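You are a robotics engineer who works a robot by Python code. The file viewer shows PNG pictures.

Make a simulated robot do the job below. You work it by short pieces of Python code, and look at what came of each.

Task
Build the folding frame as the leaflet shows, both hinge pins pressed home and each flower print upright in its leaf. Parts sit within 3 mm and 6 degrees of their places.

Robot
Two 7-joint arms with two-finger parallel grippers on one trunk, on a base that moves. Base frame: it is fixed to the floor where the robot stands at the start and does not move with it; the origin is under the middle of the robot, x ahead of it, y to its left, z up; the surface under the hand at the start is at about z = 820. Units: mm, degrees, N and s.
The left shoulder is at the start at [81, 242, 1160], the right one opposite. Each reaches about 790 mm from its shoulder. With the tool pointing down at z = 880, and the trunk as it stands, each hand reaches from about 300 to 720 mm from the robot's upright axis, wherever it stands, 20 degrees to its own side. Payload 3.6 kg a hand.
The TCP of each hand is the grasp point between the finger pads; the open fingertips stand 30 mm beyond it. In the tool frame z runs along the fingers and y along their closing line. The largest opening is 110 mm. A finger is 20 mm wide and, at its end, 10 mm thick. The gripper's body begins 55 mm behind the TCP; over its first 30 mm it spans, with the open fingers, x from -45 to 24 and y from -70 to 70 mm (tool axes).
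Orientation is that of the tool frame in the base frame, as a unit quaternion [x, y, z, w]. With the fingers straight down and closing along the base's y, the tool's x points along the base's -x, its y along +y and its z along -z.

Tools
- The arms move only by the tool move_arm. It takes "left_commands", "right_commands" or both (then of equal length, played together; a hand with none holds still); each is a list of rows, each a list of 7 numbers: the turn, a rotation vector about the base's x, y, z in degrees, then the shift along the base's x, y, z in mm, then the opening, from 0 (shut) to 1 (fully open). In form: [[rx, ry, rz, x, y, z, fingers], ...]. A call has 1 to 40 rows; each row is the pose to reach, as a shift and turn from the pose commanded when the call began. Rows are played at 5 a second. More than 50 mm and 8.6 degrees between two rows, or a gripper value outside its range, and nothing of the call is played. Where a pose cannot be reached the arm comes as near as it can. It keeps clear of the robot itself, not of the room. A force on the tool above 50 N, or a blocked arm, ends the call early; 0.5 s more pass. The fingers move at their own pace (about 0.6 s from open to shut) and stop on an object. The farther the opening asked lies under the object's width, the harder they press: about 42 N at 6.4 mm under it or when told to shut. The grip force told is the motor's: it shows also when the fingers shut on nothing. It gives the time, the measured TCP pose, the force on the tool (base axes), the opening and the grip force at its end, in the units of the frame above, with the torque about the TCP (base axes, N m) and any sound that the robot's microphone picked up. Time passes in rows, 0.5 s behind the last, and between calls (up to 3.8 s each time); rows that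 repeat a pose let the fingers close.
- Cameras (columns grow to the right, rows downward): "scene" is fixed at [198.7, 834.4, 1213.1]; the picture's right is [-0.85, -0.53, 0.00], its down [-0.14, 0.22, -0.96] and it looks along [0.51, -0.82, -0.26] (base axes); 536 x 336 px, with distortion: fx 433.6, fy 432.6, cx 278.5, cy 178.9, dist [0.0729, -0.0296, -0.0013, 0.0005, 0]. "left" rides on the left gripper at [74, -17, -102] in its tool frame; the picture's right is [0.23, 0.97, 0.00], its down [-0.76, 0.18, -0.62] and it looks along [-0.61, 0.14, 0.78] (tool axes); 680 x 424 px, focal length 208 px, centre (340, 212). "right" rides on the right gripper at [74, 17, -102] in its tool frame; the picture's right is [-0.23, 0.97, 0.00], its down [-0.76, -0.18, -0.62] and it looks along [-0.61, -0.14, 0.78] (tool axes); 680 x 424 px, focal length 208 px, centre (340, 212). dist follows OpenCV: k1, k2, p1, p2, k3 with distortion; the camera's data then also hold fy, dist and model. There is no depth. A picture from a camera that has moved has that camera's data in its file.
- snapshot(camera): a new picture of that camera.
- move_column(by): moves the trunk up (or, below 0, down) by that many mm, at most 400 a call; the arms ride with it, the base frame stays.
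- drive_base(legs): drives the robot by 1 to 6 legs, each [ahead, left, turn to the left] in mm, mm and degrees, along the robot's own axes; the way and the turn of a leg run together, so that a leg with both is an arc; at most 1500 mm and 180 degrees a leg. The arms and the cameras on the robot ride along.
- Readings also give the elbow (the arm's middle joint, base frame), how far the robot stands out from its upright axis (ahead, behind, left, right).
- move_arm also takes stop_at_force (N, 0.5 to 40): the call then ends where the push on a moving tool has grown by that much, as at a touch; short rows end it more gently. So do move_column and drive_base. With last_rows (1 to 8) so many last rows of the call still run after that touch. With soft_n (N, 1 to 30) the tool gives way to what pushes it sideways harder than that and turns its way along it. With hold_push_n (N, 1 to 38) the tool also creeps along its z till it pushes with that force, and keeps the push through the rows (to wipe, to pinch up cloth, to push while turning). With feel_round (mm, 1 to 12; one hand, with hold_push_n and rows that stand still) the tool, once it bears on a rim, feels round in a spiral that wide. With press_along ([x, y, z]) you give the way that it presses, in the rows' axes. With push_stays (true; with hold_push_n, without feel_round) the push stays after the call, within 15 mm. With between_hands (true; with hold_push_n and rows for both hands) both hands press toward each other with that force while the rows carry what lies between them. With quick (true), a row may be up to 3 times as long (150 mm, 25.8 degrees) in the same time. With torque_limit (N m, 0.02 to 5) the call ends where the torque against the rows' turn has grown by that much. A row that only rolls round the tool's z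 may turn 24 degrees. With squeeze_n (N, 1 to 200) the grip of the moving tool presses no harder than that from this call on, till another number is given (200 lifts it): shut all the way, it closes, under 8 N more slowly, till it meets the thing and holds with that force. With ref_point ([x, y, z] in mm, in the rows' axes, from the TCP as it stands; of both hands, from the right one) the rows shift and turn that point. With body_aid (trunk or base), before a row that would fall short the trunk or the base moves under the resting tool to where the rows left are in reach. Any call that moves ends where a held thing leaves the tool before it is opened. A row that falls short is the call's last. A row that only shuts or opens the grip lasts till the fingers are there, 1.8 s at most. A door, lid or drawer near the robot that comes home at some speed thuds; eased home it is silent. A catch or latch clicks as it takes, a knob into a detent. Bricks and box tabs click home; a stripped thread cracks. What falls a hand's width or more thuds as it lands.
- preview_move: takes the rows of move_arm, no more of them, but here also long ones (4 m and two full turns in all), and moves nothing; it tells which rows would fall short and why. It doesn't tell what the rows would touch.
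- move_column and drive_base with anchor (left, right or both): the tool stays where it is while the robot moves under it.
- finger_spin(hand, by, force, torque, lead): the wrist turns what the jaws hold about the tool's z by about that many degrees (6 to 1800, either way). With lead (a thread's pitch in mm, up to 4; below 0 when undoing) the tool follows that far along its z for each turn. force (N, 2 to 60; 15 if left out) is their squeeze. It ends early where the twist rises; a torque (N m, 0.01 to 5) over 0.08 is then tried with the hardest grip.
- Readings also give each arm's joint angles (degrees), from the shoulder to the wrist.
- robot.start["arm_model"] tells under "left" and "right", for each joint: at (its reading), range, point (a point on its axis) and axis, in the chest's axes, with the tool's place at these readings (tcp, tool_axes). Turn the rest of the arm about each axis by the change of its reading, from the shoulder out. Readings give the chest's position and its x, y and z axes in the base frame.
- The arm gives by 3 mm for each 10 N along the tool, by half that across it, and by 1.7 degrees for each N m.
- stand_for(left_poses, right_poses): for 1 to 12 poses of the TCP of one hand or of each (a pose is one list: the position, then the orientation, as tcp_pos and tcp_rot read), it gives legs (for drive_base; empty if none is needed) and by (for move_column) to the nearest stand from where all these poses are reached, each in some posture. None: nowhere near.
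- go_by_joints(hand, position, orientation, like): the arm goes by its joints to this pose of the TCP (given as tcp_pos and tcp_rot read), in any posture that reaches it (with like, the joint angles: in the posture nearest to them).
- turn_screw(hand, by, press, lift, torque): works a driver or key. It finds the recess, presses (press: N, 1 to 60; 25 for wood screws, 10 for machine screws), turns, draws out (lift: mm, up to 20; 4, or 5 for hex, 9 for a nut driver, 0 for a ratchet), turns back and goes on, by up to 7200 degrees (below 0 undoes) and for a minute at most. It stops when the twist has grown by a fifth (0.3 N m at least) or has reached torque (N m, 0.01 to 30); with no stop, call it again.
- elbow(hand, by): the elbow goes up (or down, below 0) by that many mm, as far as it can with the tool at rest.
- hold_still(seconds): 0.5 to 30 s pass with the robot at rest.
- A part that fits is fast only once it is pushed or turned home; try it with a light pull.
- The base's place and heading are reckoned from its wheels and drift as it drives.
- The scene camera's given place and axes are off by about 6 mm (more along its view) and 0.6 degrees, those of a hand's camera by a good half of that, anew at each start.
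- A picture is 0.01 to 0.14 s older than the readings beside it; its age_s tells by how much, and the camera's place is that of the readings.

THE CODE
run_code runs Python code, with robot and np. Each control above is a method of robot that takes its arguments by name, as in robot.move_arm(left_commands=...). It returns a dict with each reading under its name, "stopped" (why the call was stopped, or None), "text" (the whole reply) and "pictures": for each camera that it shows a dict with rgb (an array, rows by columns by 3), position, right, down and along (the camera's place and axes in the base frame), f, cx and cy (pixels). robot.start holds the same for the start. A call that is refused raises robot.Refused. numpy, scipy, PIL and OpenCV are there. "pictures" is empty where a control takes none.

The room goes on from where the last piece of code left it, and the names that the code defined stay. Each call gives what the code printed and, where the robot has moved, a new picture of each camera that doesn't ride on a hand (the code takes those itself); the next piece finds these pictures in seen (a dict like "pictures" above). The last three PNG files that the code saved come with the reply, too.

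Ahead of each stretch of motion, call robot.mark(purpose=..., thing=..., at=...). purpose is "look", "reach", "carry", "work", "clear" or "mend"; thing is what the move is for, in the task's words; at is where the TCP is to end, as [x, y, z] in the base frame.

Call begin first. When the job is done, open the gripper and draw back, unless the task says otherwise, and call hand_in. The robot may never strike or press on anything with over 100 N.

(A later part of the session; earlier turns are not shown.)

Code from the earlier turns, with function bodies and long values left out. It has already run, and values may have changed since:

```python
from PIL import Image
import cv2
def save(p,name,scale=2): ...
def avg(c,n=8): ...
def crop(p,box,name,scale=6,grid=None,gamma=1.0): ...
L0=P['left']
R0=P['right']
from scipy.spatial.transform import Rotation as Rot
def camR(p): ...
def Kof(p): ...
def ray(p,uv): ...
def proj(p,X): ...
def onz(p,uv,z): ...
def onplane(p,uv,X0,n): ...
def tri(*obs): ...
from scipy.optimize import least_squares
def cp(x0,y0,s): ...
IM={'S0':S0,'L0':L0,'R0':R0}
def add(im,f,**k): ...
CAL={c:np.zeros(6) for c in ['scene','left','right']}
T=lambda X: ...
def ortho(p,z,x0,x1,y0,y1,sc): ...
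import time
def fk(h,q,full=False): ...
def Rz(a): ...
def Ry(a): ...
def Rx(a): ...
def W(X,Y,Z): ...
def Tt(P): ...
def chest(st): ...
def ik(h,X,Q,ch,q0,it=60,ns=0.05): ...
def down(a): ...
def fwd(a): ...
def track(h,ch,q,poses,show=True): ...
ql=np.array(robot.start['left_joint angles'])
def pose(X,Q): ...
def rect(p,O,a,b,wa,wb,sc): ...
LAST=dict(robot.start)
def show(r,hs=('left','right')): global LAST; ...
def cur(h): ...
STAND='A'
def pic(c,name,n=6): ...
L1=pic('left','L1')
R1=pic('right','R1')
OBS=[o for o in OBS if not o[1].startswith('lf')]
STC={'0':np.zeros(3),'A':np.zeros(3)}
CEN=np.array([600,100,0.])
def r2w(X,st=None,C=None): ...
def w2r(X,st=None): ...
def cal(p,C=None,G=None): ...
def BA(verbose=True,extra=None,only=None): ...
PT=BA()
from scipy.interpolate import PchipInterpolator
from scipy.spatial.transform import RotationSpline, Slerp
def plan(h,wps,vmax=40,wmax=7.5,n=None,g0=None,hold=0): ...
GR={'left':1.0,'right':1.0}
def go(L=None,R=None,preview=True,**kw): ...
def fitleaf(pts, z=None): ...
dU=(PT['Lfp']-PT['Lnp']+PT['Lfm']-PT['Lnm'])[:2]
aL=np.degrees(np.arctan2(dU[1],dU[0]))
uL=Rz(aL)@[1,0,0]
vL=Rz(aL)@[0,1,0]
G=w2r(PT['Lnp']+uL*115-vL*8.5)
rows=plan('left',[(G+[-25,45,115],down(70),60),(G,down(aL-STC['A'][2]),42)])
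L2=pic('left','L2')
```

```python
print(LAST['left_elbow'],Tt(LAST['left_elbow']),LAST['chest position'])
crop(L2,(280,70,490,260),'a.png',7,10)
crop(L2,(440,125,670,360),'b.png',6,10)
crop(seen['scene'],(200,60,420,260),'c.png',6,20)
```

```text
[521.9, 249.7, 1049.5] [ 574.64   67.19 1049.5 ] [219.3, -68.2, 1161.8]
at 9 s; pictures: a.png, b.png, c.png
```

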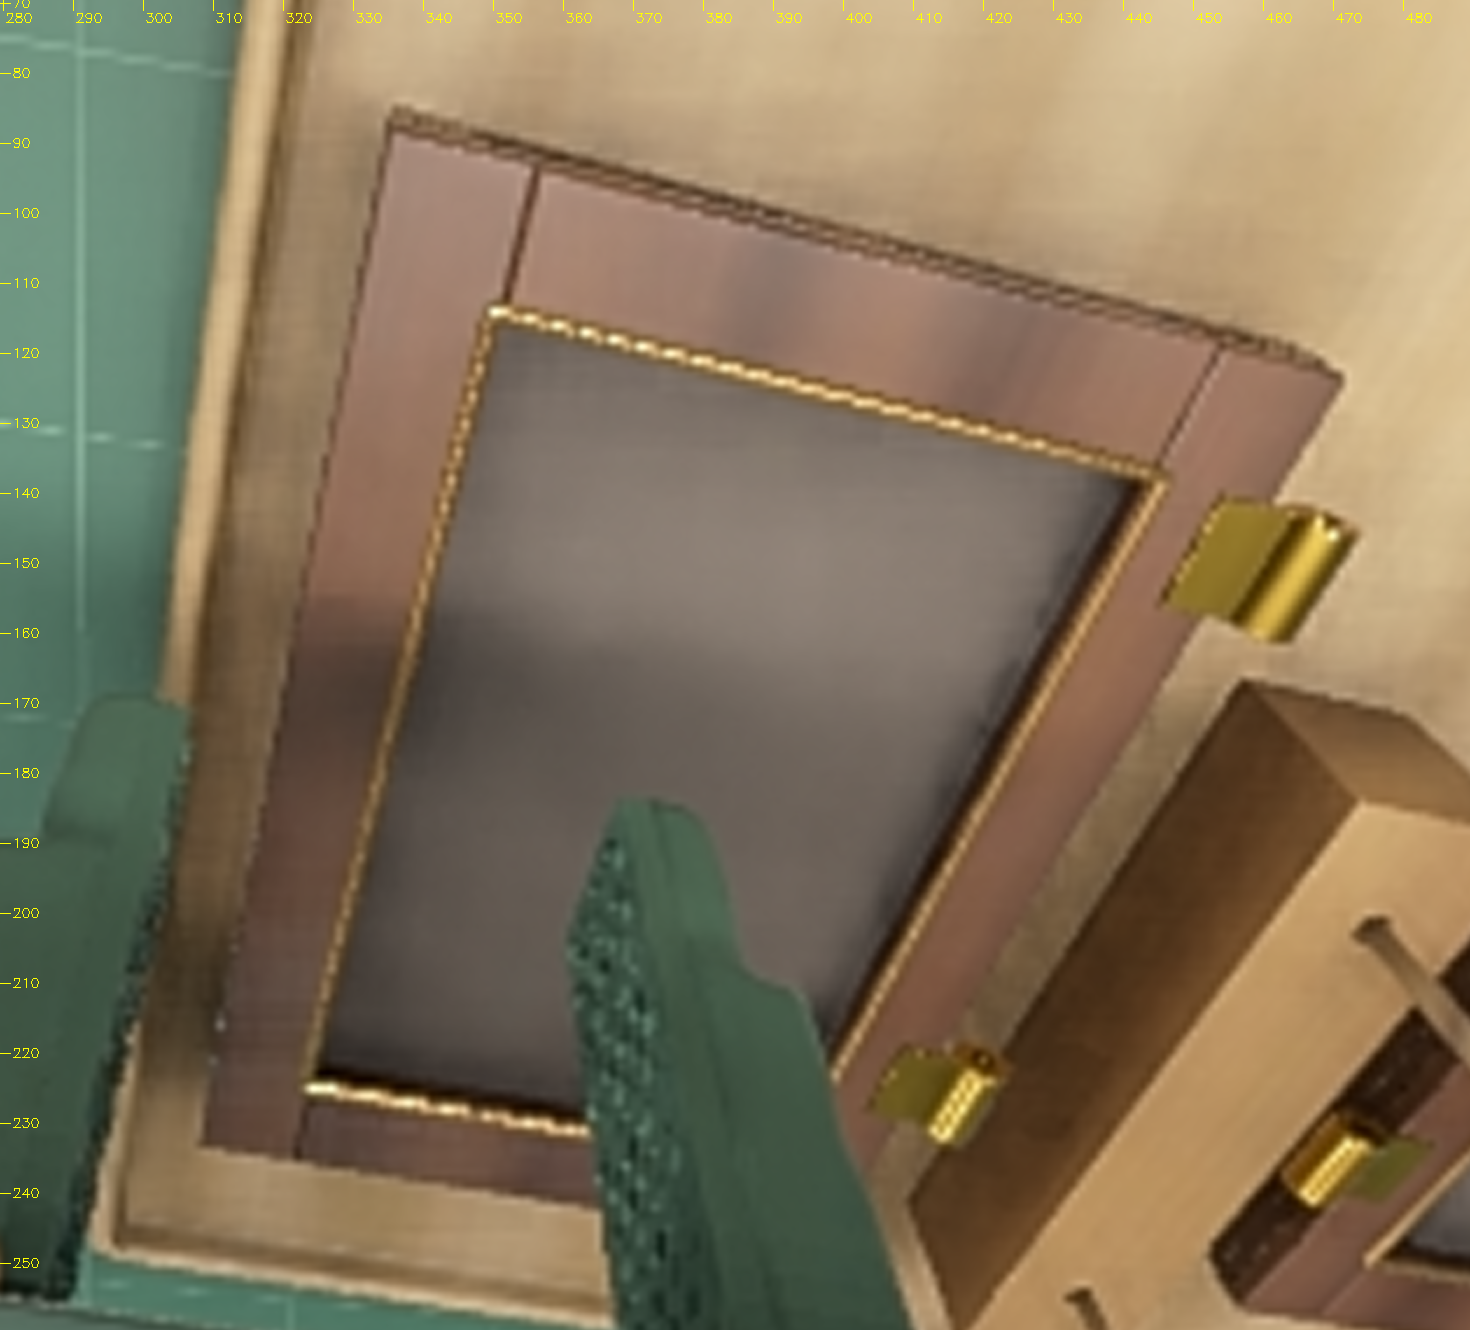

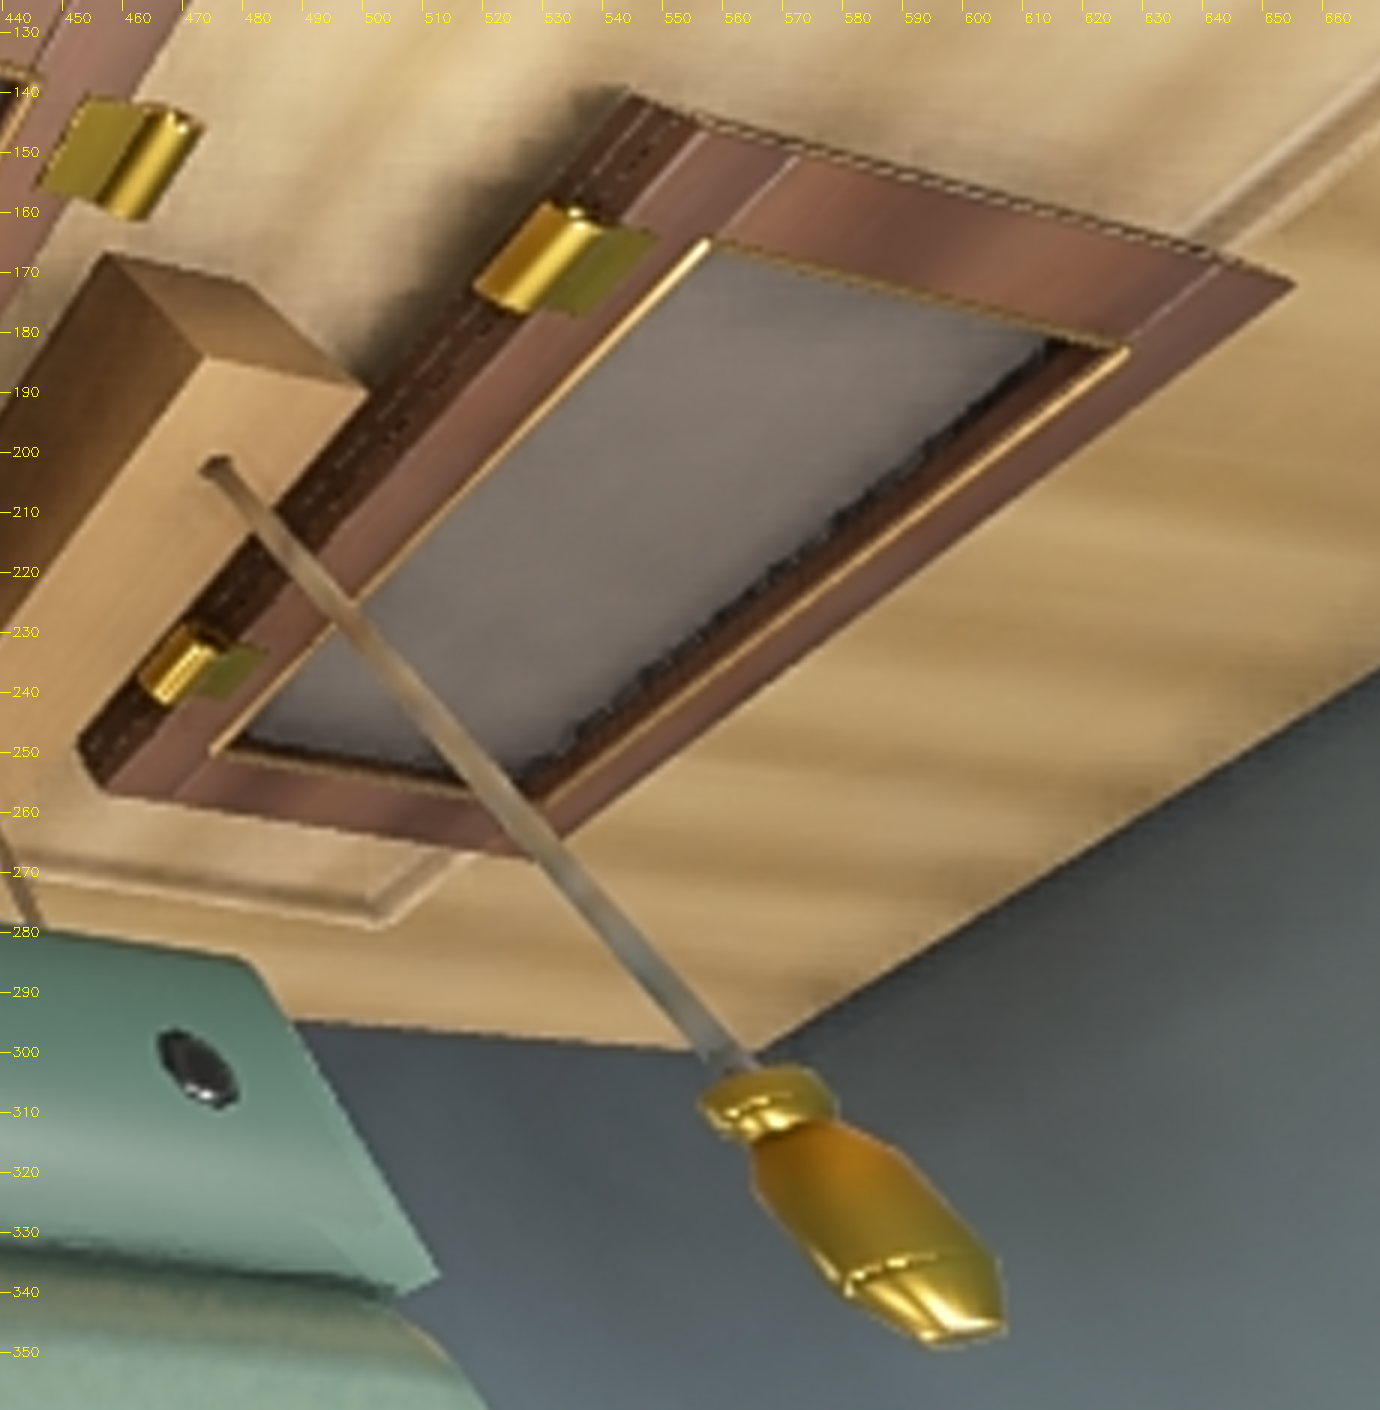

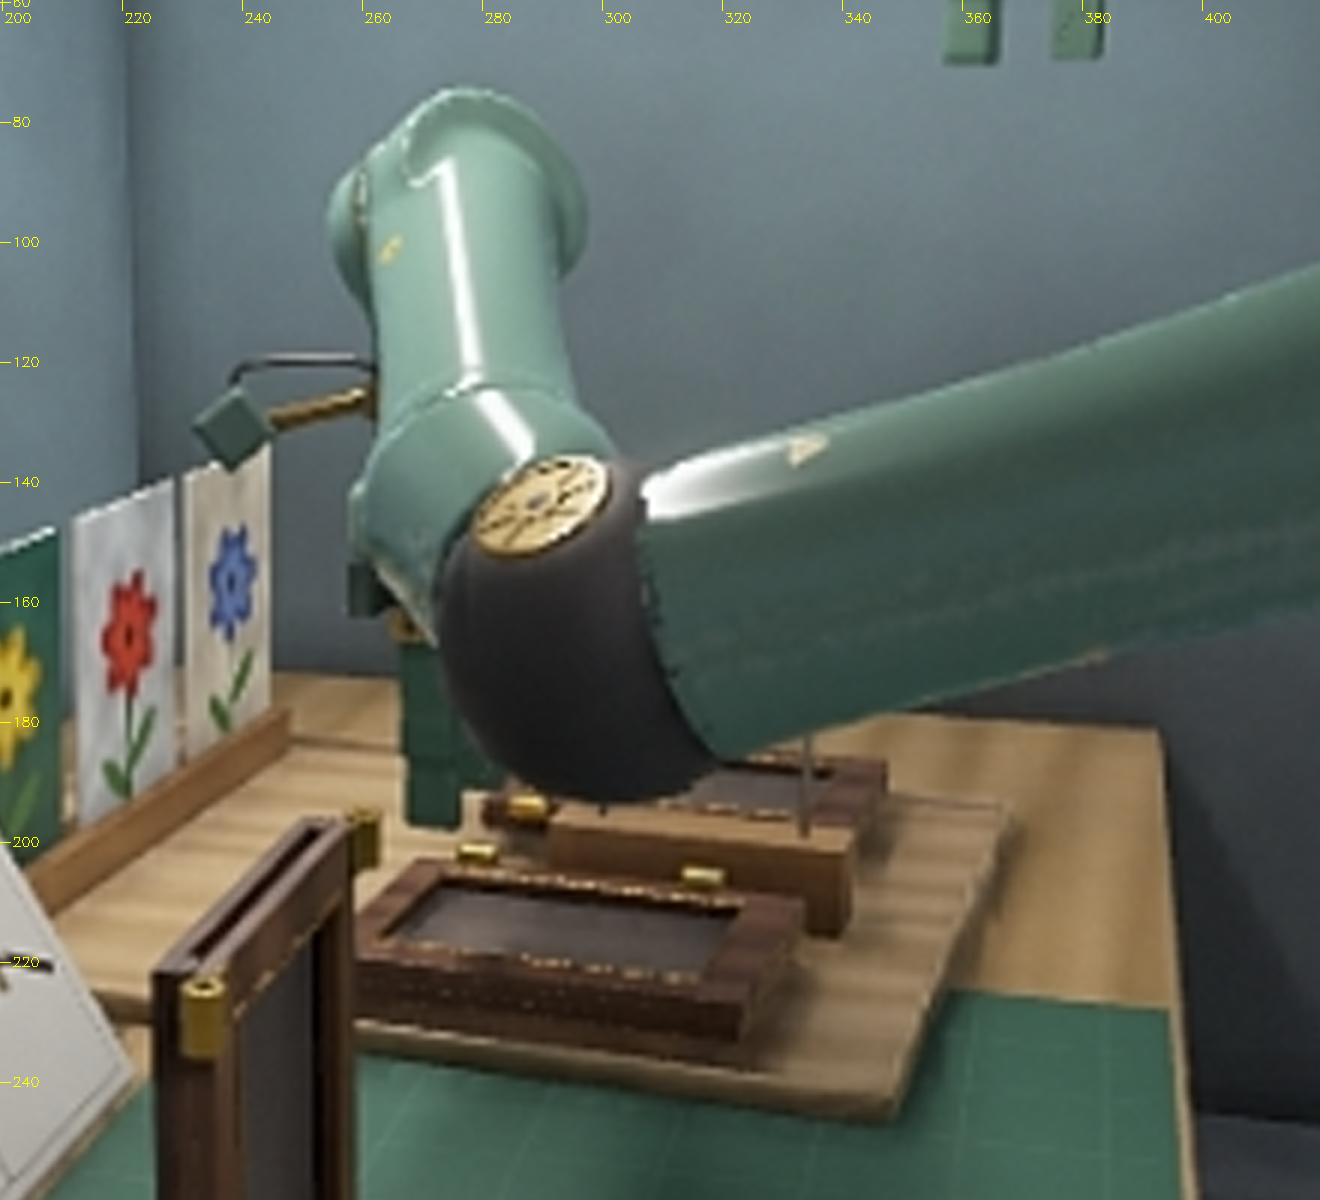

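```python
add('L2',cp(280,70,7),Lfp=(389,129),Lfm=(1345,378),Lnp=(200,1143),Lwfp=(490,311),Lwfm=(1165,478),Lwnp=(309,1086),Bfp=(1360,800),p2b=(1374,930),p1b=(1079,1298))
add('L2',cp(440,125,6),Rfp=(700,131),Rfm=(1298,285),Rnp=(108,793),Rwfp=(705,245),Rwfm=(1127,351),Rwnp=(213,750),k2=(877,1222))
PT=BA(only=['L2'])
def toolpts(p,pts):
    X,Q=p['tcp']; return r2w(X+np.array(pts,float)@Q.T,p['st'])
L0['tcp']=(np.array(robot.start['left_tcp_pos']),Rot.from_quat(robot.start['left_tcp_rot']).as_matrix());L0['w']=110.2
R0['tcp']=(np.array(robot.start['right_tcp_pos']),Rot.from_quat(robot.start['right_tcp_rot']).as_matrix());R0['w']=110.3
def overlay(p,box,name,scale,lines=(),pts=(),gamma=1.0,grid=10,q=None):
    b=crop(p,box,None,scale,grid,gamma); q=q or cal(p)
    f=lambda X:((proj(q,X)-box[:2])*scale+(scale-1)/2)
    for L in lines:
        uv=f(np.array(L)); cv2.polylines(b,[np.round(uv*16).astype(np.int32)],False,(255,0,255),1,cv2.LINE_AA,4)
    for X in pts:
        uv=f(X)[0]; cv2.circle(b,tuple(np.round(uv*16).astype(int).tolist()),40,(0,255,255),1,cv2.LINE_AA,4)
    if name: Image.fromarray(b).save(name)
    return b
def fingers(p):
    w=p['w']/2;Ls=[]
    for s_ in (1,-1):
        Ls.append(toolpts(p,[[10,s_*w,-30],[10,s_*w,30],[-10,s_*w,30],[-10,s_*w,-30]]))
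        Ls.append(toolpts(p,[[10,s_*w,30],[10,s_*(w+10),30],[10,s_*(w+10),10]]))
    return Ls
overlay(L2,(260,160,410,270),'a.png',10,fingers(L2))
overlay(L1,(210,145,450,260),'b.png',6,fingers(L1))
overlay(R1,(220,135,470,260),'c.png',6,fingers(R1))
```

```text
{'scene': array([ 0.67,  2.17, -7.87,  0.21, -0.1 ,  0.47]), 'left': array([ 3.91, -3.06, -3.38, -0.15,  0.03,  0.13]), 'right': array([-0.04, -0.19, -1.49,  0.24, -0.17, -0.24])} {'0': array([0., 0., 0.]), 'A': array([ 2.37, -1.19,  0.16])}
Bfp [ 743.3 -100.6  864.3] L0(0.0,0.1) R0(0.7,-0.3) S0(0.2,0.0) L1(0.0,0.3) R1(-0.4,-0.4) L2(0.2,0.0)
Lfm [784.2 -59.7 851.4] R0(-0.1,-0.2) S0(0.6,-0.1) L1(0.2,0.4) L2(0.0,-0.0)
Lfp [753.3  62.  853.7] L1(0.3,0.7) R1(-0.0,-0.6) L2(0.2,0.1)
Lnp [589.6  20.7 852.3] L0(0.0,-0.0) S0(-0.4,0.0) L1(0.0,0.6) R1(-0.3,-0.8) L2(0.0,0.2)
Lwfm [764.1 -48.2 851.7] L1(-0.5,0.1) L2(-0.2,-0.1)
Lwfp [741.7  42.4 854.6] L1(0.2,0.2) R1(0.0,-0.2) L2(0.1,0.0)
Lwnp [613.4   9.5 854. ] L1(-0.1,0.5) R1(-0.5,-0.2) L2(-0.4,0.1)
Rfm [ 837.5 -269.1  852.3] L0(-0.3,0.2) R0(0.4,-0.1) S0(-0.3,-0.2) R1(-0.3,0.2) L2(-0.2,-0.1)
Rfp [ 806.5 -148.4  851.8] L0(-0.4,0.1) R0(0.4,0.3) S0(0.5,-0.4) L1(0.0,0.1) R1(-0.4,-0.2) L2(-0.2,-0.3)
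Rnp [ 642.6 -190.4  851.2] L0(-0.0,0.5) R0(-0.0,0.3) L1(-0.3,0.1) R1(-0.4,0.0) L2(-0.9,-0.2)
Rwfm [ 817.2 -257.1  853.5] R1(0.0,-0.5) L2(0.1,-0.0)
Rwfp [ 794.8 -167.4  854.2] L1(0.1,0.4) R1(-0.2,-0.6) L2(0.1,0.0)
Rwnp [ 666.7 -200.4  852.7] L1(0.2,-0.1) R1(0.1,-0.6) L2(0.4,0.0)
k2 [ 727.5 -123.2  992.9] L1(-0.4,0.2) R1(-0.1,-0.2) S0(-0.0,0.2) L0(1.1,-0.6) L2(0.1,0.1)
p1b [ 640.2 -142.5  864.9] L0(-0.3,-0.5) R0(0.4,0.5) S0(0.3,0.3) L1(0.5,-0.0) R1(0.0,0.3) L2(0.2,0.2)
p2b [ 728.  -120.7  865.1] L0(-0.2,-0.3) R0(0.3,0.2) S0(0.1,-0.0) L1(0.3,0.0) R1(-0.1,0.0) L2(0.0,0.0)
at 9 s; pictures: a.png, b.png, c.png
```

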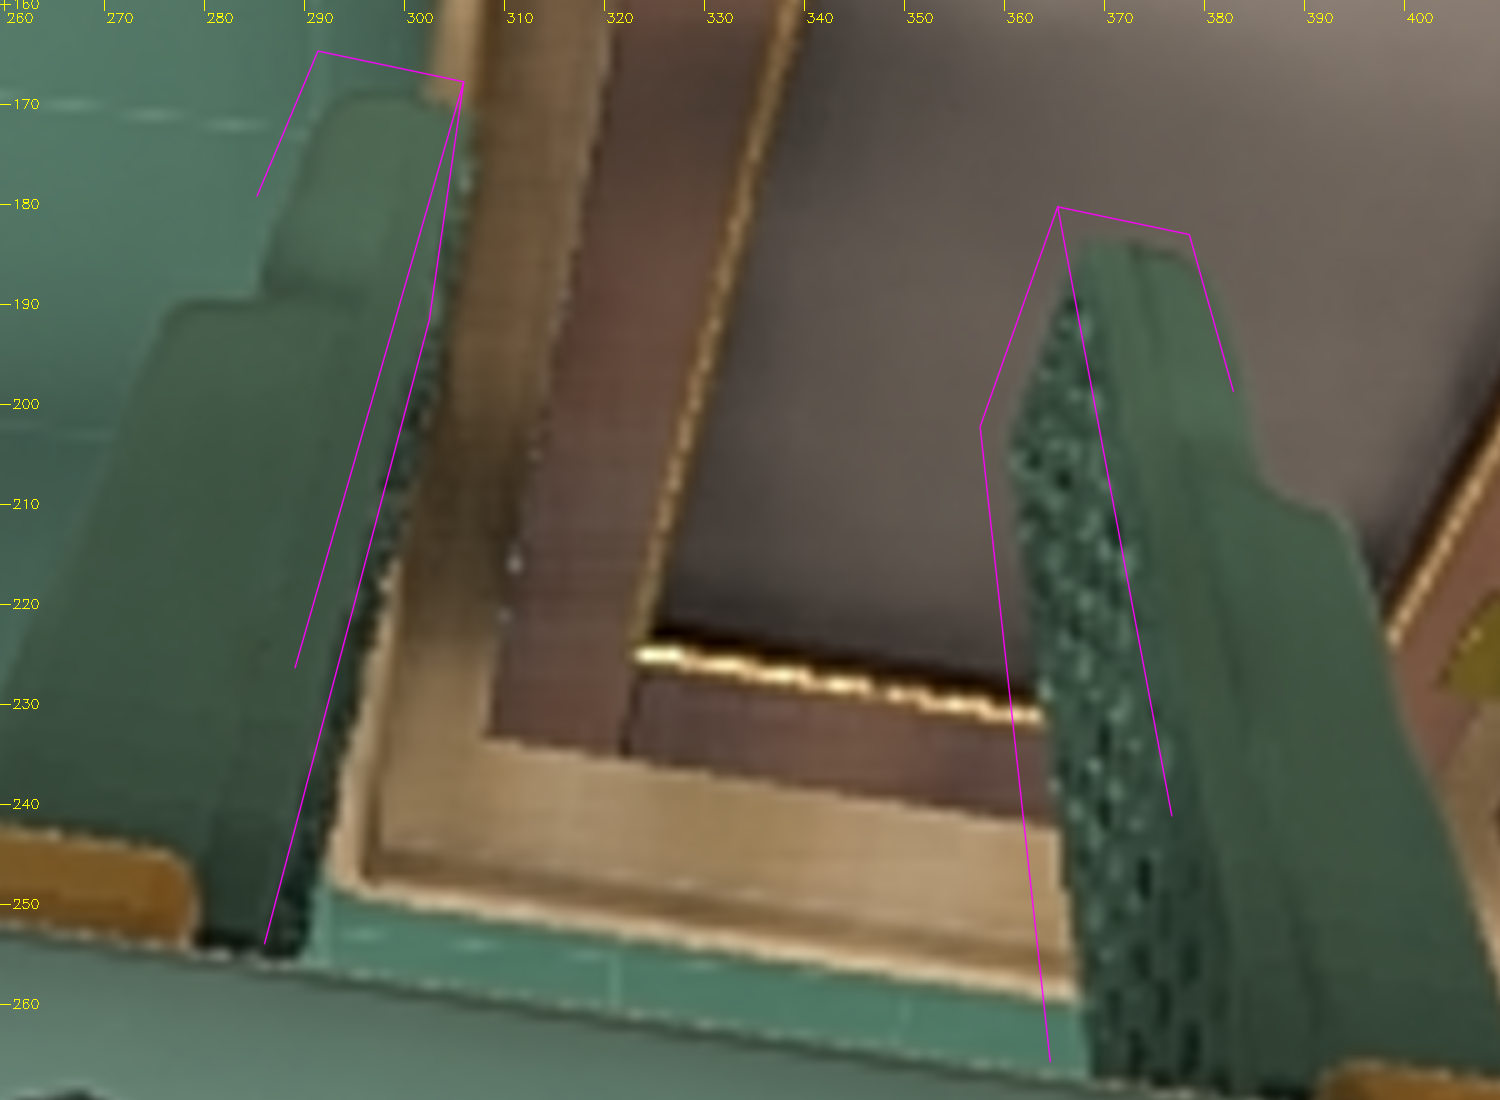

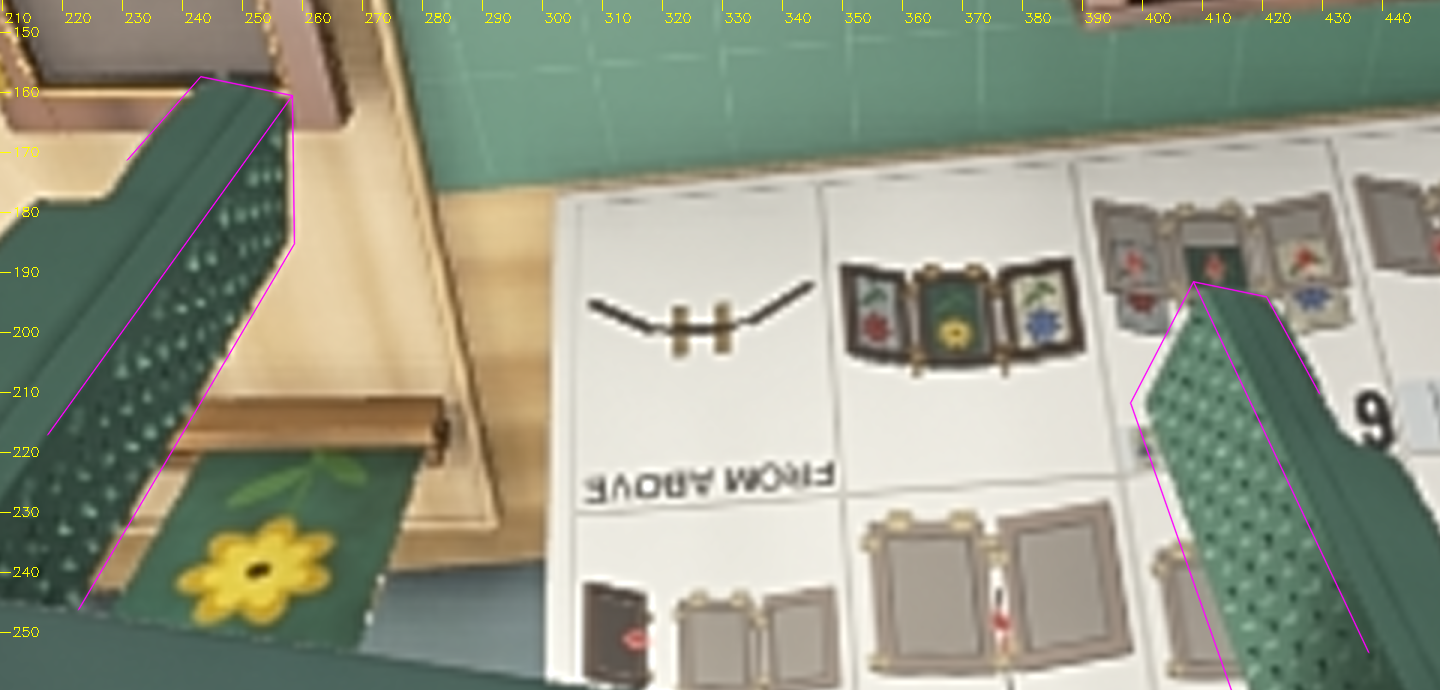

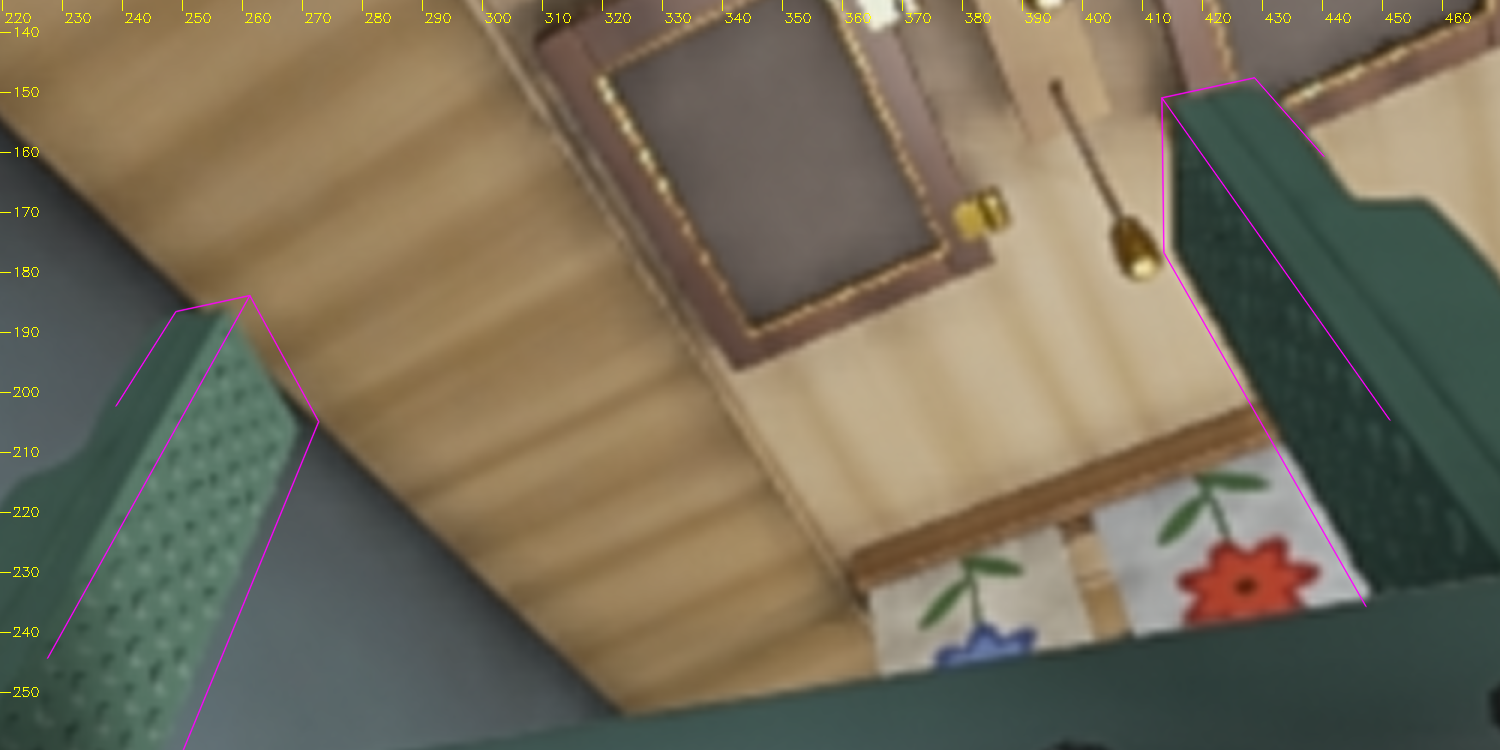

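```python
for p in (L0,L1,L2,R0,R1):
    X,Q=p['tcp']; print(Q.T@(p['position']-X),(camR(p)@Q).round(4).tolist())
r=robot.snapshot(camera='left');print(r['text']);print({k:v for k,v in r['pictures']['left'].items() if k!='rgb'}); print(L2['position'])
def fkw(h,rd=None):
    rd=rd or LAST; X,Q=fk(h,rd[h+'_joint angles']);CR=np.array(rd['chest axes']).T
    return np.array(rd['chest position'])+CR@X,CR@Q
print(fkw('left'))
ch=(np.array(LAST['chest position']),np.array(LAST['chest axes']).T)
def track2(h,ch,q,poses,ns=0.0,show=True):
    X0,Q0=fk(h,q);X0=ch[0]+ch[1]@X0;Q0=ch[1]@Q0
    for X,Q in poses:
        rv=Rot.from_matrix(Q@Q0.T).as_rotvec(); n=int(max(2,np.linalg.norm(X-X0)/20,np.degrees(np.linalg.norm(rv))/5)); worst=0
        for k in range(1,n+1):
            q,e1,e2,el=ik(h,X0+(X-X0)*k/n,Rot.from_rotvec(rv*k/n).as_matrix()@Q0,ch,q,it=8,ns=ns); worst=max(worst,e1,e2)
        X0,Q0=X,Q
        if show: print(h,Tt(X).round(0),'q',q.round(0),'err %.1f %.1f worst %.1f'%(e1,e2,worst),'elbow',Tt(el).round(0))
    return q
track2('left',ch,ql,[(G+[-25,45,115],down(70)),(G,down(13.7)),(G-[0,0,70],down(13.7))])
```

```text
[  75.44  -17.25 -101.41] [[0.2272, 0.9738, -0.001], [-0.7592, 0.1765, -0.6264], [-0.6098, 0.1431, 0.7795]]
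[  76.24  -17.35 -101.61] [[0.2254, 0.9743, -0.0014], [-0.7611, 0.1752, -0.6246], [-0.6083, 0.1419, 0.781]]
[  73.45  -15.91 -100.58] [[0.2269, 0.9739, -0.0002], [-0.7618, 0.1773, -0.6231], [-0.6068, 0.1415, 0.7822]]
[  73.64   17.95 -102.1 ] [[-0.2244, 0.9745, 0.001], [-0.7622, -0.1749, -0.6233], [-0.6073, -0.1406, 0.782]]
[  73.84   19.05 -102.4 ] [[-0.226, 0.9741, -0.0011], [-0.7616, -0.1774, -0.6233], [-0.6074, -0.14, 0.782]]
taken
{'position': array([ 770.4,   73.1, 1046.3]), 'right': array([ 0.45, -0.89,  0.  ]), 'down': array([-0.7 , -0.35,  0.63]), 'along': array([-0.56, -0.29, -0.78]), 'f': 207.5, 'cx': 340.0, 'cy': 212.0, 'age_s': 0.038}
[ 770.4   73.1 1046.3]
(array([701.78,  38.43, 945.49]), array([[ 0.97,  0.24, -0.  ],
       [ 0.24, -0.97, -0.  ],
       [-0.01,  0.  , -1.  ]]))
left [ 669. -140. 1060.] q [ 102.   32.  -76.   92.  141. -133.   -0.] err 0.0 0.0 worst 0.0 elbow [ 592.  129. 1175.]
left [ 678. -191.  945.] q [  76.   19.  -59.   84.  119. -141.  -57.] err 0.0 0.0 worst 0.0 elbow [ 576.   67. 1052.]
left [ 678. -191.  875.] q [  66.   16.  -54.   82.  103. -135.  -67.] err 0.0 0.0 worst 0.0 elbow [ 552.   62. 1002.]
at 9 s; pictures: none, as the robot has not moved
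```

```python
def orth(M): u_,s_,vt=np.linalg.svd(np.array(M,float));return u_@vt
MR={'left':orth([[0.2254,0.9743,0],[-0.7612,0.1761,-0.6241],[-0.6081,0.1407,0.7813]]),'right':orth([[-0.2254,0.9743,0],[-0.7612,-0.1761,-0.6241],[-0.6081,-0.1407,0.7813]])}
MP={'left':np.array([74.3,-17.2,-101.7]),'right':np.array([74.3,17.2,-101.7])}
def toolcam(h,C=None):  # calibrated camera in the tool frame
    c=(C or CAL)[h];R2=Rot.from_rotvec(np.radians(c[3:])).as_matrix()@MR[h]
    return dict(position=MP[h]+MR[h].T@c[:3],right=R2[0],down=R2[1],along=R2[2],f=207.5,cx=340.,cy=212.)
NZ={}
def cal(p,C=None,G=None,N=None):
    C=C or CAL; G=G or STC; N=NZ if N is None else N
    c=C[p['cam']]+N.get(p.get('name'),0); q=dict(p); Rm=p.get('Rm')
    if Rm is None: Rm=p['Rm']=camR(p)
    st=p.get('st','0')
    q['position']=r2w(np.array(p['position'])+Rm.T@c[:3],st,G)
    R2=Rot.from_rotvec(np.radians(c[3:])).as_matrix()@Rm@Rz(G[st][2]).T
    q['right'],q['down'],q['along']=R2; return q
def truetcp(p):  # world pose of the TCP at this picture
    q=cal(p);t=toolcam(p['cam']);Q=camR(q).T@camR(t);return q['position']-Q@t['position'],Q
FO=[] # hand, width, sx, sy, uv
f=cp(260,160,10);FO+=[('left',42.9,1,-1,f(470,107)),('left',42.9,1,1,f(1080,240)),('left',42.9,-1,1,f(1008,448))]
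f=cp(210,145,6);FO+=[('left',110.2,1,-1,f(287,98)),('left',110.2,-1,-1,f(286,236)),('left',110.2,1,1,f(1196,292)),('left',110.2,-1,1,f(1146,406))]
f=cp(220,135,6);FO+=[('right',110.3,1,-1,f(230,308)),('right',110.3,-1,-1,f(297,428)),('right',110.3,1,1,f(1173,103)),('right',110.3,-1,1,f(1175,247))]
FG=np.array([9.5,0.75,29.5])
def BA(verbose=True,extra=None,only=None):
    global FG
    for k in IM: IM[k]['name']=k
    names=sorted({n for _,n,_ in OBS if sum(1 for o in OBS if o[1]==n)>1})
    X0=np.array([tri(*[(cal(IM[i]),uv) for i,m,uv in OBS if m==n])[0] for n in names])
    ims=sorted({o[0] for o in OBS}); hi=[i for i in ims if IM[i]['cam']!='scene']
    by={i:([names.index(n) for j,n,uv in OBS if j==i and n in names],np.array([uv for j,n,uv in OBS if j==i and n in names])) for i in ims}
    cs=['scene','left','right']; sts=[k for k in STC if k!='0']; n1=21+3*len(sts); n0=n1+6*len(hi)
    sig={'scene':np.array([4,4,6,.4,.4,.4]),'left':np.array([2,2,2.5,.25,.25,.25]),'right':np.array([2,2,2.5,.25,.25,.25])}
    def un(x):
        C={c:x[6*k:6*k+6] for k,c in enumerate(cs)}; G={s:x[21+3*k:24+3*k] for k,s in enumerate(sts)};G['0']=np.zeros(3)
        return C,G,{i:x[n1+6*k:n1+6*k+6] for k,i in enumerate(hi)},x[18:21],x[n0:].reshape(-1,3)
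    def res(x):
        C,G,N,fg,X=un(x)
        r=[C[c]/sig[c] for c in cs]+[G[s]/[10,10,1.] for s in sts]+[N[i]/[.7,.7,.7,.08,.08,.08] for i in hi]+[(fg-[9.5,0.5,29.5])/[.5,.5,.5]]
        tc={h:toolcam(h,C) for h in ('left','right')}
        for h,w,sx,sy,uv in FO: r.append((proj(tc[h],[sx*fg[0],sy*(w/2+fg[1]),fg[2]])[0]-uv)/0.5)
        for i in ims:
            if len(by[i][0]): r.append(((proj(cal(IM[i],C,G,N),X[by[i][0]])-by[i][1])/0.35).ravel())
        if extra: r.append(np.array(extra(dict(zip(names,X)),C,G,N)).ravel())
        return np.concatenate(r)
    s=least_squares(res,np.concatenate([CAL[c] for c in cs]+[FG]+[STC[k] for k in sts]+[NZ.get(i,np.zeros(6)) for i in hi]+[X0.ravel()]),loss='soft_l1',f_scale=2,max_nfev=15)
    C,G,N,FG,X=un(s.x);CAL.update(C);STC.update(G);NZ.update(N)
    PT=dict(zip(names,X))
    print(CAL,STC,FG,{i:NZ[i] for i in (only or hi) if i in NZ})
    if verbose:
        for n in names:
            if only and not any(i in only for i,m,uv in OBS if m==n): continue
            print(n,PT[n].round(1),' '.join('%s(%.1f,%.1f)'%(i,*(proj(cal(IM[i]),PT[n])[0]-uv)) for i,m,uv in OBS if m==n))
    return PT
def flat(P,C,G,N):
    z=np.array([P[n][2] for n in ['Lnm','Lnp','Lfm','Lfp','Rnm','Rnp','Rfm','Rfp']]);zw=np.array([P[n][2] for n in ['Lwnm','Lwnp','Lwfm','Lwfp','Rwnp','Rwfm','Rwfp']])
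    return np.concatenate([(z-z.mean())/0.3,(zw-z.mean()-0.5)/0.5,[(P['kTL'][2]-P['kTR'][2])/0.2,(P['kBL'][2]-P['kBR'][2])/0.2],(P['kTL']-P['kBL'])[:2]/0.2,(P['kTR']-P['kBR'])[:2]/0.2])
t0=time.time();PT=BA(extra=flat);print(time.time()-t0)
print([(proj(toolcam(h),[sx*FG[0],sy*(w/2+FG[1]),FG[2]])[0]-uv).round(1).tolist() for h,w,sx,sy,uv in FO])
X,Q=truetcp(L2);print(X,Q)
for n in ['Lnp','Lfp','Lnm','Lfm','Lwnp','Lwfp','Lwnm','Lwfm']: print(n,Q.T@(PT[n]-X))
```

```text
{'scene': array([ 2.56,  2.73, -5.6 ,  0.21, -0.04,  0.29]), 'left': array([ 3.72, -4.99, -2.85,  0.03, -0.  ,  0.13]), 'right': array([ 2.73, -0.24,  1.2 ,  0.08, -0.14, -0.18])} {'0': array([0., 0., 0.]), 'A': array([ 0.87, -1.35,  0.15])} [ 9.31  0.62 29.38] {'L0': array([-0.02, -0.34,  0.61, -0.06,  0.01, -0.01]), 'L1': array([-0.08,  0.26,  0.07,  0.1 , -0.05, -0.01]), 'L2': array([-0.33,  0.26, -0.15,  0.01,  0.08, -0.01]), 'R0': array([-0.02,  0.3 , -0.35,  0.03, -0.02, -0.01]), 'R1': array([-0.22, -0.05,  0.13, -0.01,  0.02,  0.05])}
Bfp [741.9 -99.3 864.2] L0(0.1,0.2) R0(0.3,-0.4) S0(0.2,0.1) L1(0.1,0.1) R1(-0.2,-0.1) L2(0.2,0.1)
Bnm [ 624.3 -161.5  864.9] L0(0.2,-0.3) R0(-0.1,-0.0) S0(-0.4,-0.3) L1(-0.1,-0.1) R1(0.1,0.2)
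Bnp [ 615.9 -130.8  864.4] L0(-0.2,-0.1) R0(-0.4,-0.3) S0(-0.5,0.0) L1(0.0,0.1) R1(0.2,-0.1)
Lfm [782.6 -57.8 852.3] R0(-0.1,-0.1) S0(0.6,-0.2) L1(0.3,0.4) L2(0.0,0.0)
Lfp [751.9  62.6 852.4] L1(0.4,0.1) R1(0.0,-0.3) L2(0.2,0.0)
Lnm [619.5 -99.  852.3] L0(-0.2,0.1) R0(-0.1,0.1) S0(0.1,-0.1) L1(0.1,-0.0) R1(0.3,-0.0)
Lnp [588.7  21.5 852.2] L0(-0.1,0.1) S0(-0.3,0.0) L1(-0.1,0.4) R1(-0.0,-0.6) L2(0.1,0.2)
Lwfm [762.7 -46.4 852.7] L1(-0.4,0.2) L2(-0.1,-0.1)
Lwfp [740.3  43.  853.1] L1(0.3,-0.4) R1(-0.0,-0.0) L2(0.1,-0.1)
Lwnm [634.6 -77.6 853.1] L1(0.4,-0.2) R1(-0.3,0.2)
Lwnp [612.2  10.3 853.1] L1(-0.1,0.1) R1(-0.5,-0.1) L2(-0.3,-0.2)
Rfm [ 835.4 -266.6  852.3] L0(-0.2,0.3) R0(0.1,-0.2) S0(-0.2,-0.1) R1(-0.1,0.5) L2(-0.1,-0.0)
Rfp [ 804.6 -146.4  852.2] L0(-0.3,0.3) R0(0.2,0.3) S0(0.5,-0.4) L1(0.1,-0.1) R1(0.0,0.2) L2(-0.1,-0.1)
Rnm [ 671.9 -307.3  852.4] L0(0.1,-0.5) R0(-0.3,0.4) S0(0.3,-0.2) L1(0.3,0.1) R1(-0.1,0.0)
Rnp [ 641.6 -188.   852.1] L0(-0.1,0.9) R0(-0.2,0.2) L1(-0.5,0.0) R1(0.2,0.2) L2(-1.0,0.0)
Rwfm [ 815.4 -255.6  852.9] R1(-0.1,-0.3) L2(0.0,-0.1)
Rwfp [ 793.3 -166.4  853.2] L1(0.1,-0.1) R1(-0.3,-0.4) L2(0.0,-0.2)
Rwnp [ 665.6 -198.5  852.8] L1(0.0,-0.2) R1(0.3,-0.3) L2(0.4,-0.1)
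Tm [ 619.3 -338.7  832.1] L0(0.0,-0.3) R0(0.1,0.3) S0(-0.1,-0.0)
Tp [525.8  26.2 830.7] L0(-0.7,0.1) R0(0.1,-0.7) S0(-0.6,0.2)
fLm [528.6 335.4 831. ] S0(0.5,0.2) L0(-0.1,0.4) R0(-0.0,0.3) L1(0.4,0.1)
fLp [521.5 355.1 832.1] S0(-0.1,0.2) L0(-0.6,0.2) R0(0.3,0.1) L1(-0.1,-0.2)
fRm [551.6 269.7 830.8] S0(0.1,-0.0) L0(-0.1,-0.2) R0(0.0,-0.1) L1(0.0,0.3)
fRp [544.5 289.8 830.9] S0(-0.1,-0.1) L0(-0.1,-0.3) R0(-0.0,-0.1) L1(0.0,0.1)
k1 [ 640.9 -143.4  993.4] L1(-0.9,0.0) R1(0.1,0.0) S0(-0.3,0.1) L0(1.2,-0.2)
k2 [ 726.3 -122.4  992. ] L1(-0.2,0.2) R1(-0.3,0.1) S0(-0.1,0.3) L0(1.0,-0.4) L2(-0.0,0.2)
kBL [547.8 390.5 855.4] S0(0.5,0.5) L0(0.2,0.2) R0(-0.0,0.5) L1(-0.0,0.4)
kBR [594.  258.6 855.4] S0(-0.1,0.0) L0(0.0,-0.0) R0(0.5,-0.0) L1(-0.0,0.1)
kTL [547.9 390.5 989.2] S0(0.3,-0.2) L0(0.2,-0.0) L1(0.1,0.1)
kTR [594.  258.7 989.3] S0(-0.2,-0.3) L0(-0.0,-0.1) R0(-0.3,-0.5) L1(-0.2,-0.1)
mBL [564.8 388.7 988.9] S0(-0.2,-0.1) L0(0.3,0.1) L1(-0.2,-0.3)
mBR [606.  271.8 989.4] S0(-0.5,-0.3) L0(0.1,-0.1) L1(-0.2,-0.4)
p1b [ 639.2 -140.9  864.9] L0(-0.3,-0.3) R0(-0.0,0.3) S0(0.3,0.3) L1(0.4,-0.2) R1(0.3,0.5) L2(0.1,0.1)
p1t [ 640.2 -144.9 1002. ] L0(0.0,0.2) S0(0.3,0.2)
p2b [ 726.7 -119.2  865. ] L0(-0.2,-0.1) R0(-0.0,0.0) S0(0.1,0.0) L1(0.3,-0.1) R1(0.1,0.3) L2(0.0,0.0)
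p2t [ 726.6 -124.5 1001.4] L0(0.0,0.1) S0(0.1,0.1)
1.187671184539795
[[0.2, 0.9], [-0.0, 0.2], [-0.2, -0.4], [-0.6, -0.0], [0.0, 0.3], [1.6, -0.6], [-0.1, -0.6], [0.1, -0.4], [0.1, -0.5], [0.1, 0.1], [-0.1, 0.7]]
[702.85  37.48 945.19] [[ 0.97  0.24 -0.  ]
 [ 0.24 -0.97 -0.  ]
 [-0.    0.   -1.  ]]
Lnp [-114.32  -12.22   93.32]
Lfp [ 53.99 -12.78  92.57]
Lnm [-113.48  112.07   93.6 ]
Lfm [ 54.73 111.48  92.97]
Lwnp [-94.18   4.32  92.4 ]
Lwfp [37.96  3.43 91.99]
Lwnm [-93.69  94.96  92.64]
Lwfm [38.21 95.57 92.56]
at 9 s; pictures: none, as the robot has not moved
```

```python
def rel(h,p,Xw,Qw):
    """pose in reading terms that brings the true TCP (as estimated at picture p) to the world pose"""
    Xt,Qt=truetcp(p);Xr,Qr=p['tcp'];Rg=Rz(-STC[p['st']][2])
    return Xr+Rg@(Xw-Xt),Rg@Qw@Qt.T@Rg.T@Qr
dU=(PT['Lfp']-PT['Lnp']+PT['Lfm']-PT['Lnm'])[:2]; aL=np.degrees(np.arctan2(dU[1],dU[0]))
uL=Rz(aL)@[1,0,0];vL=Rz(aL)@[0,1,0]
Gw=(PT['Lnp']+PT['Lfp'])/2+uL*30-vL*8.5;Gw[2]=852.3-7.3+30
Xg,Qg=rel('left',L2,Gw,down(aL));print(Xg-cur('left')[0])
rows=plan('left',[(Xg+[0,0,30],Qg,34),(Xg,Qg,32)],vmax=18)
r=robot.elbow(hand='left',by=90);show(r,['left']);print(Tt(r['left_elbow']))
```

```text
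[ -1.37   3.64 -70.19]
t 10.6 stopped None base [158.5, -68.8, -0.0]
left [702.3, 39.5, 946.2] [0.993, 0.12, -0.001, 0.001] F [0.5, 0.5, -0.6] T [0.01, 0.02, 0.02] w 42.9 g 0.0 q [96.0, 24.1, -88.8, 84.3, 121.5, -108.4, -71.2]
[ 596.06   88.07 1142.  ]
at 11 s; pictures: scene
```

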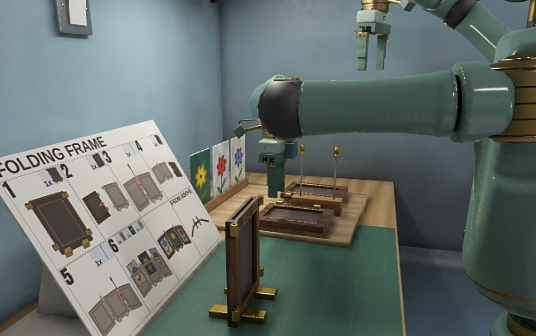

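```python
r=go(L=rows)
L3=pic('left','L3');save(L3,'a.png')
overlay(L3,(270,130,420,270),'b.png',9,fingers(L3),[PT['Lwnp'],PT['Lnp']])
crop(avg('scene'),(245,170,345,245),'c.png',12,10,gamma=0.8)
```

```text
t 12.4 stopped None base [158.5, -68.8, -0.0]
left [699.6, 42.5, 874.2] [0.993, 0.12, -0.001, -0.002] F [0.5, 0.3, -0.4] T [0.01, -0.01, -0.02] w 32.6 g 0.0 q [87.5, 23.7, -89.1, 82.4, 111.2, -102.3, -75.2]
  | left joints allow a turn about the tool's z of: [100.0, -270.0]
at 12 s; pictures: scene, a.png, b.png, c.png
```

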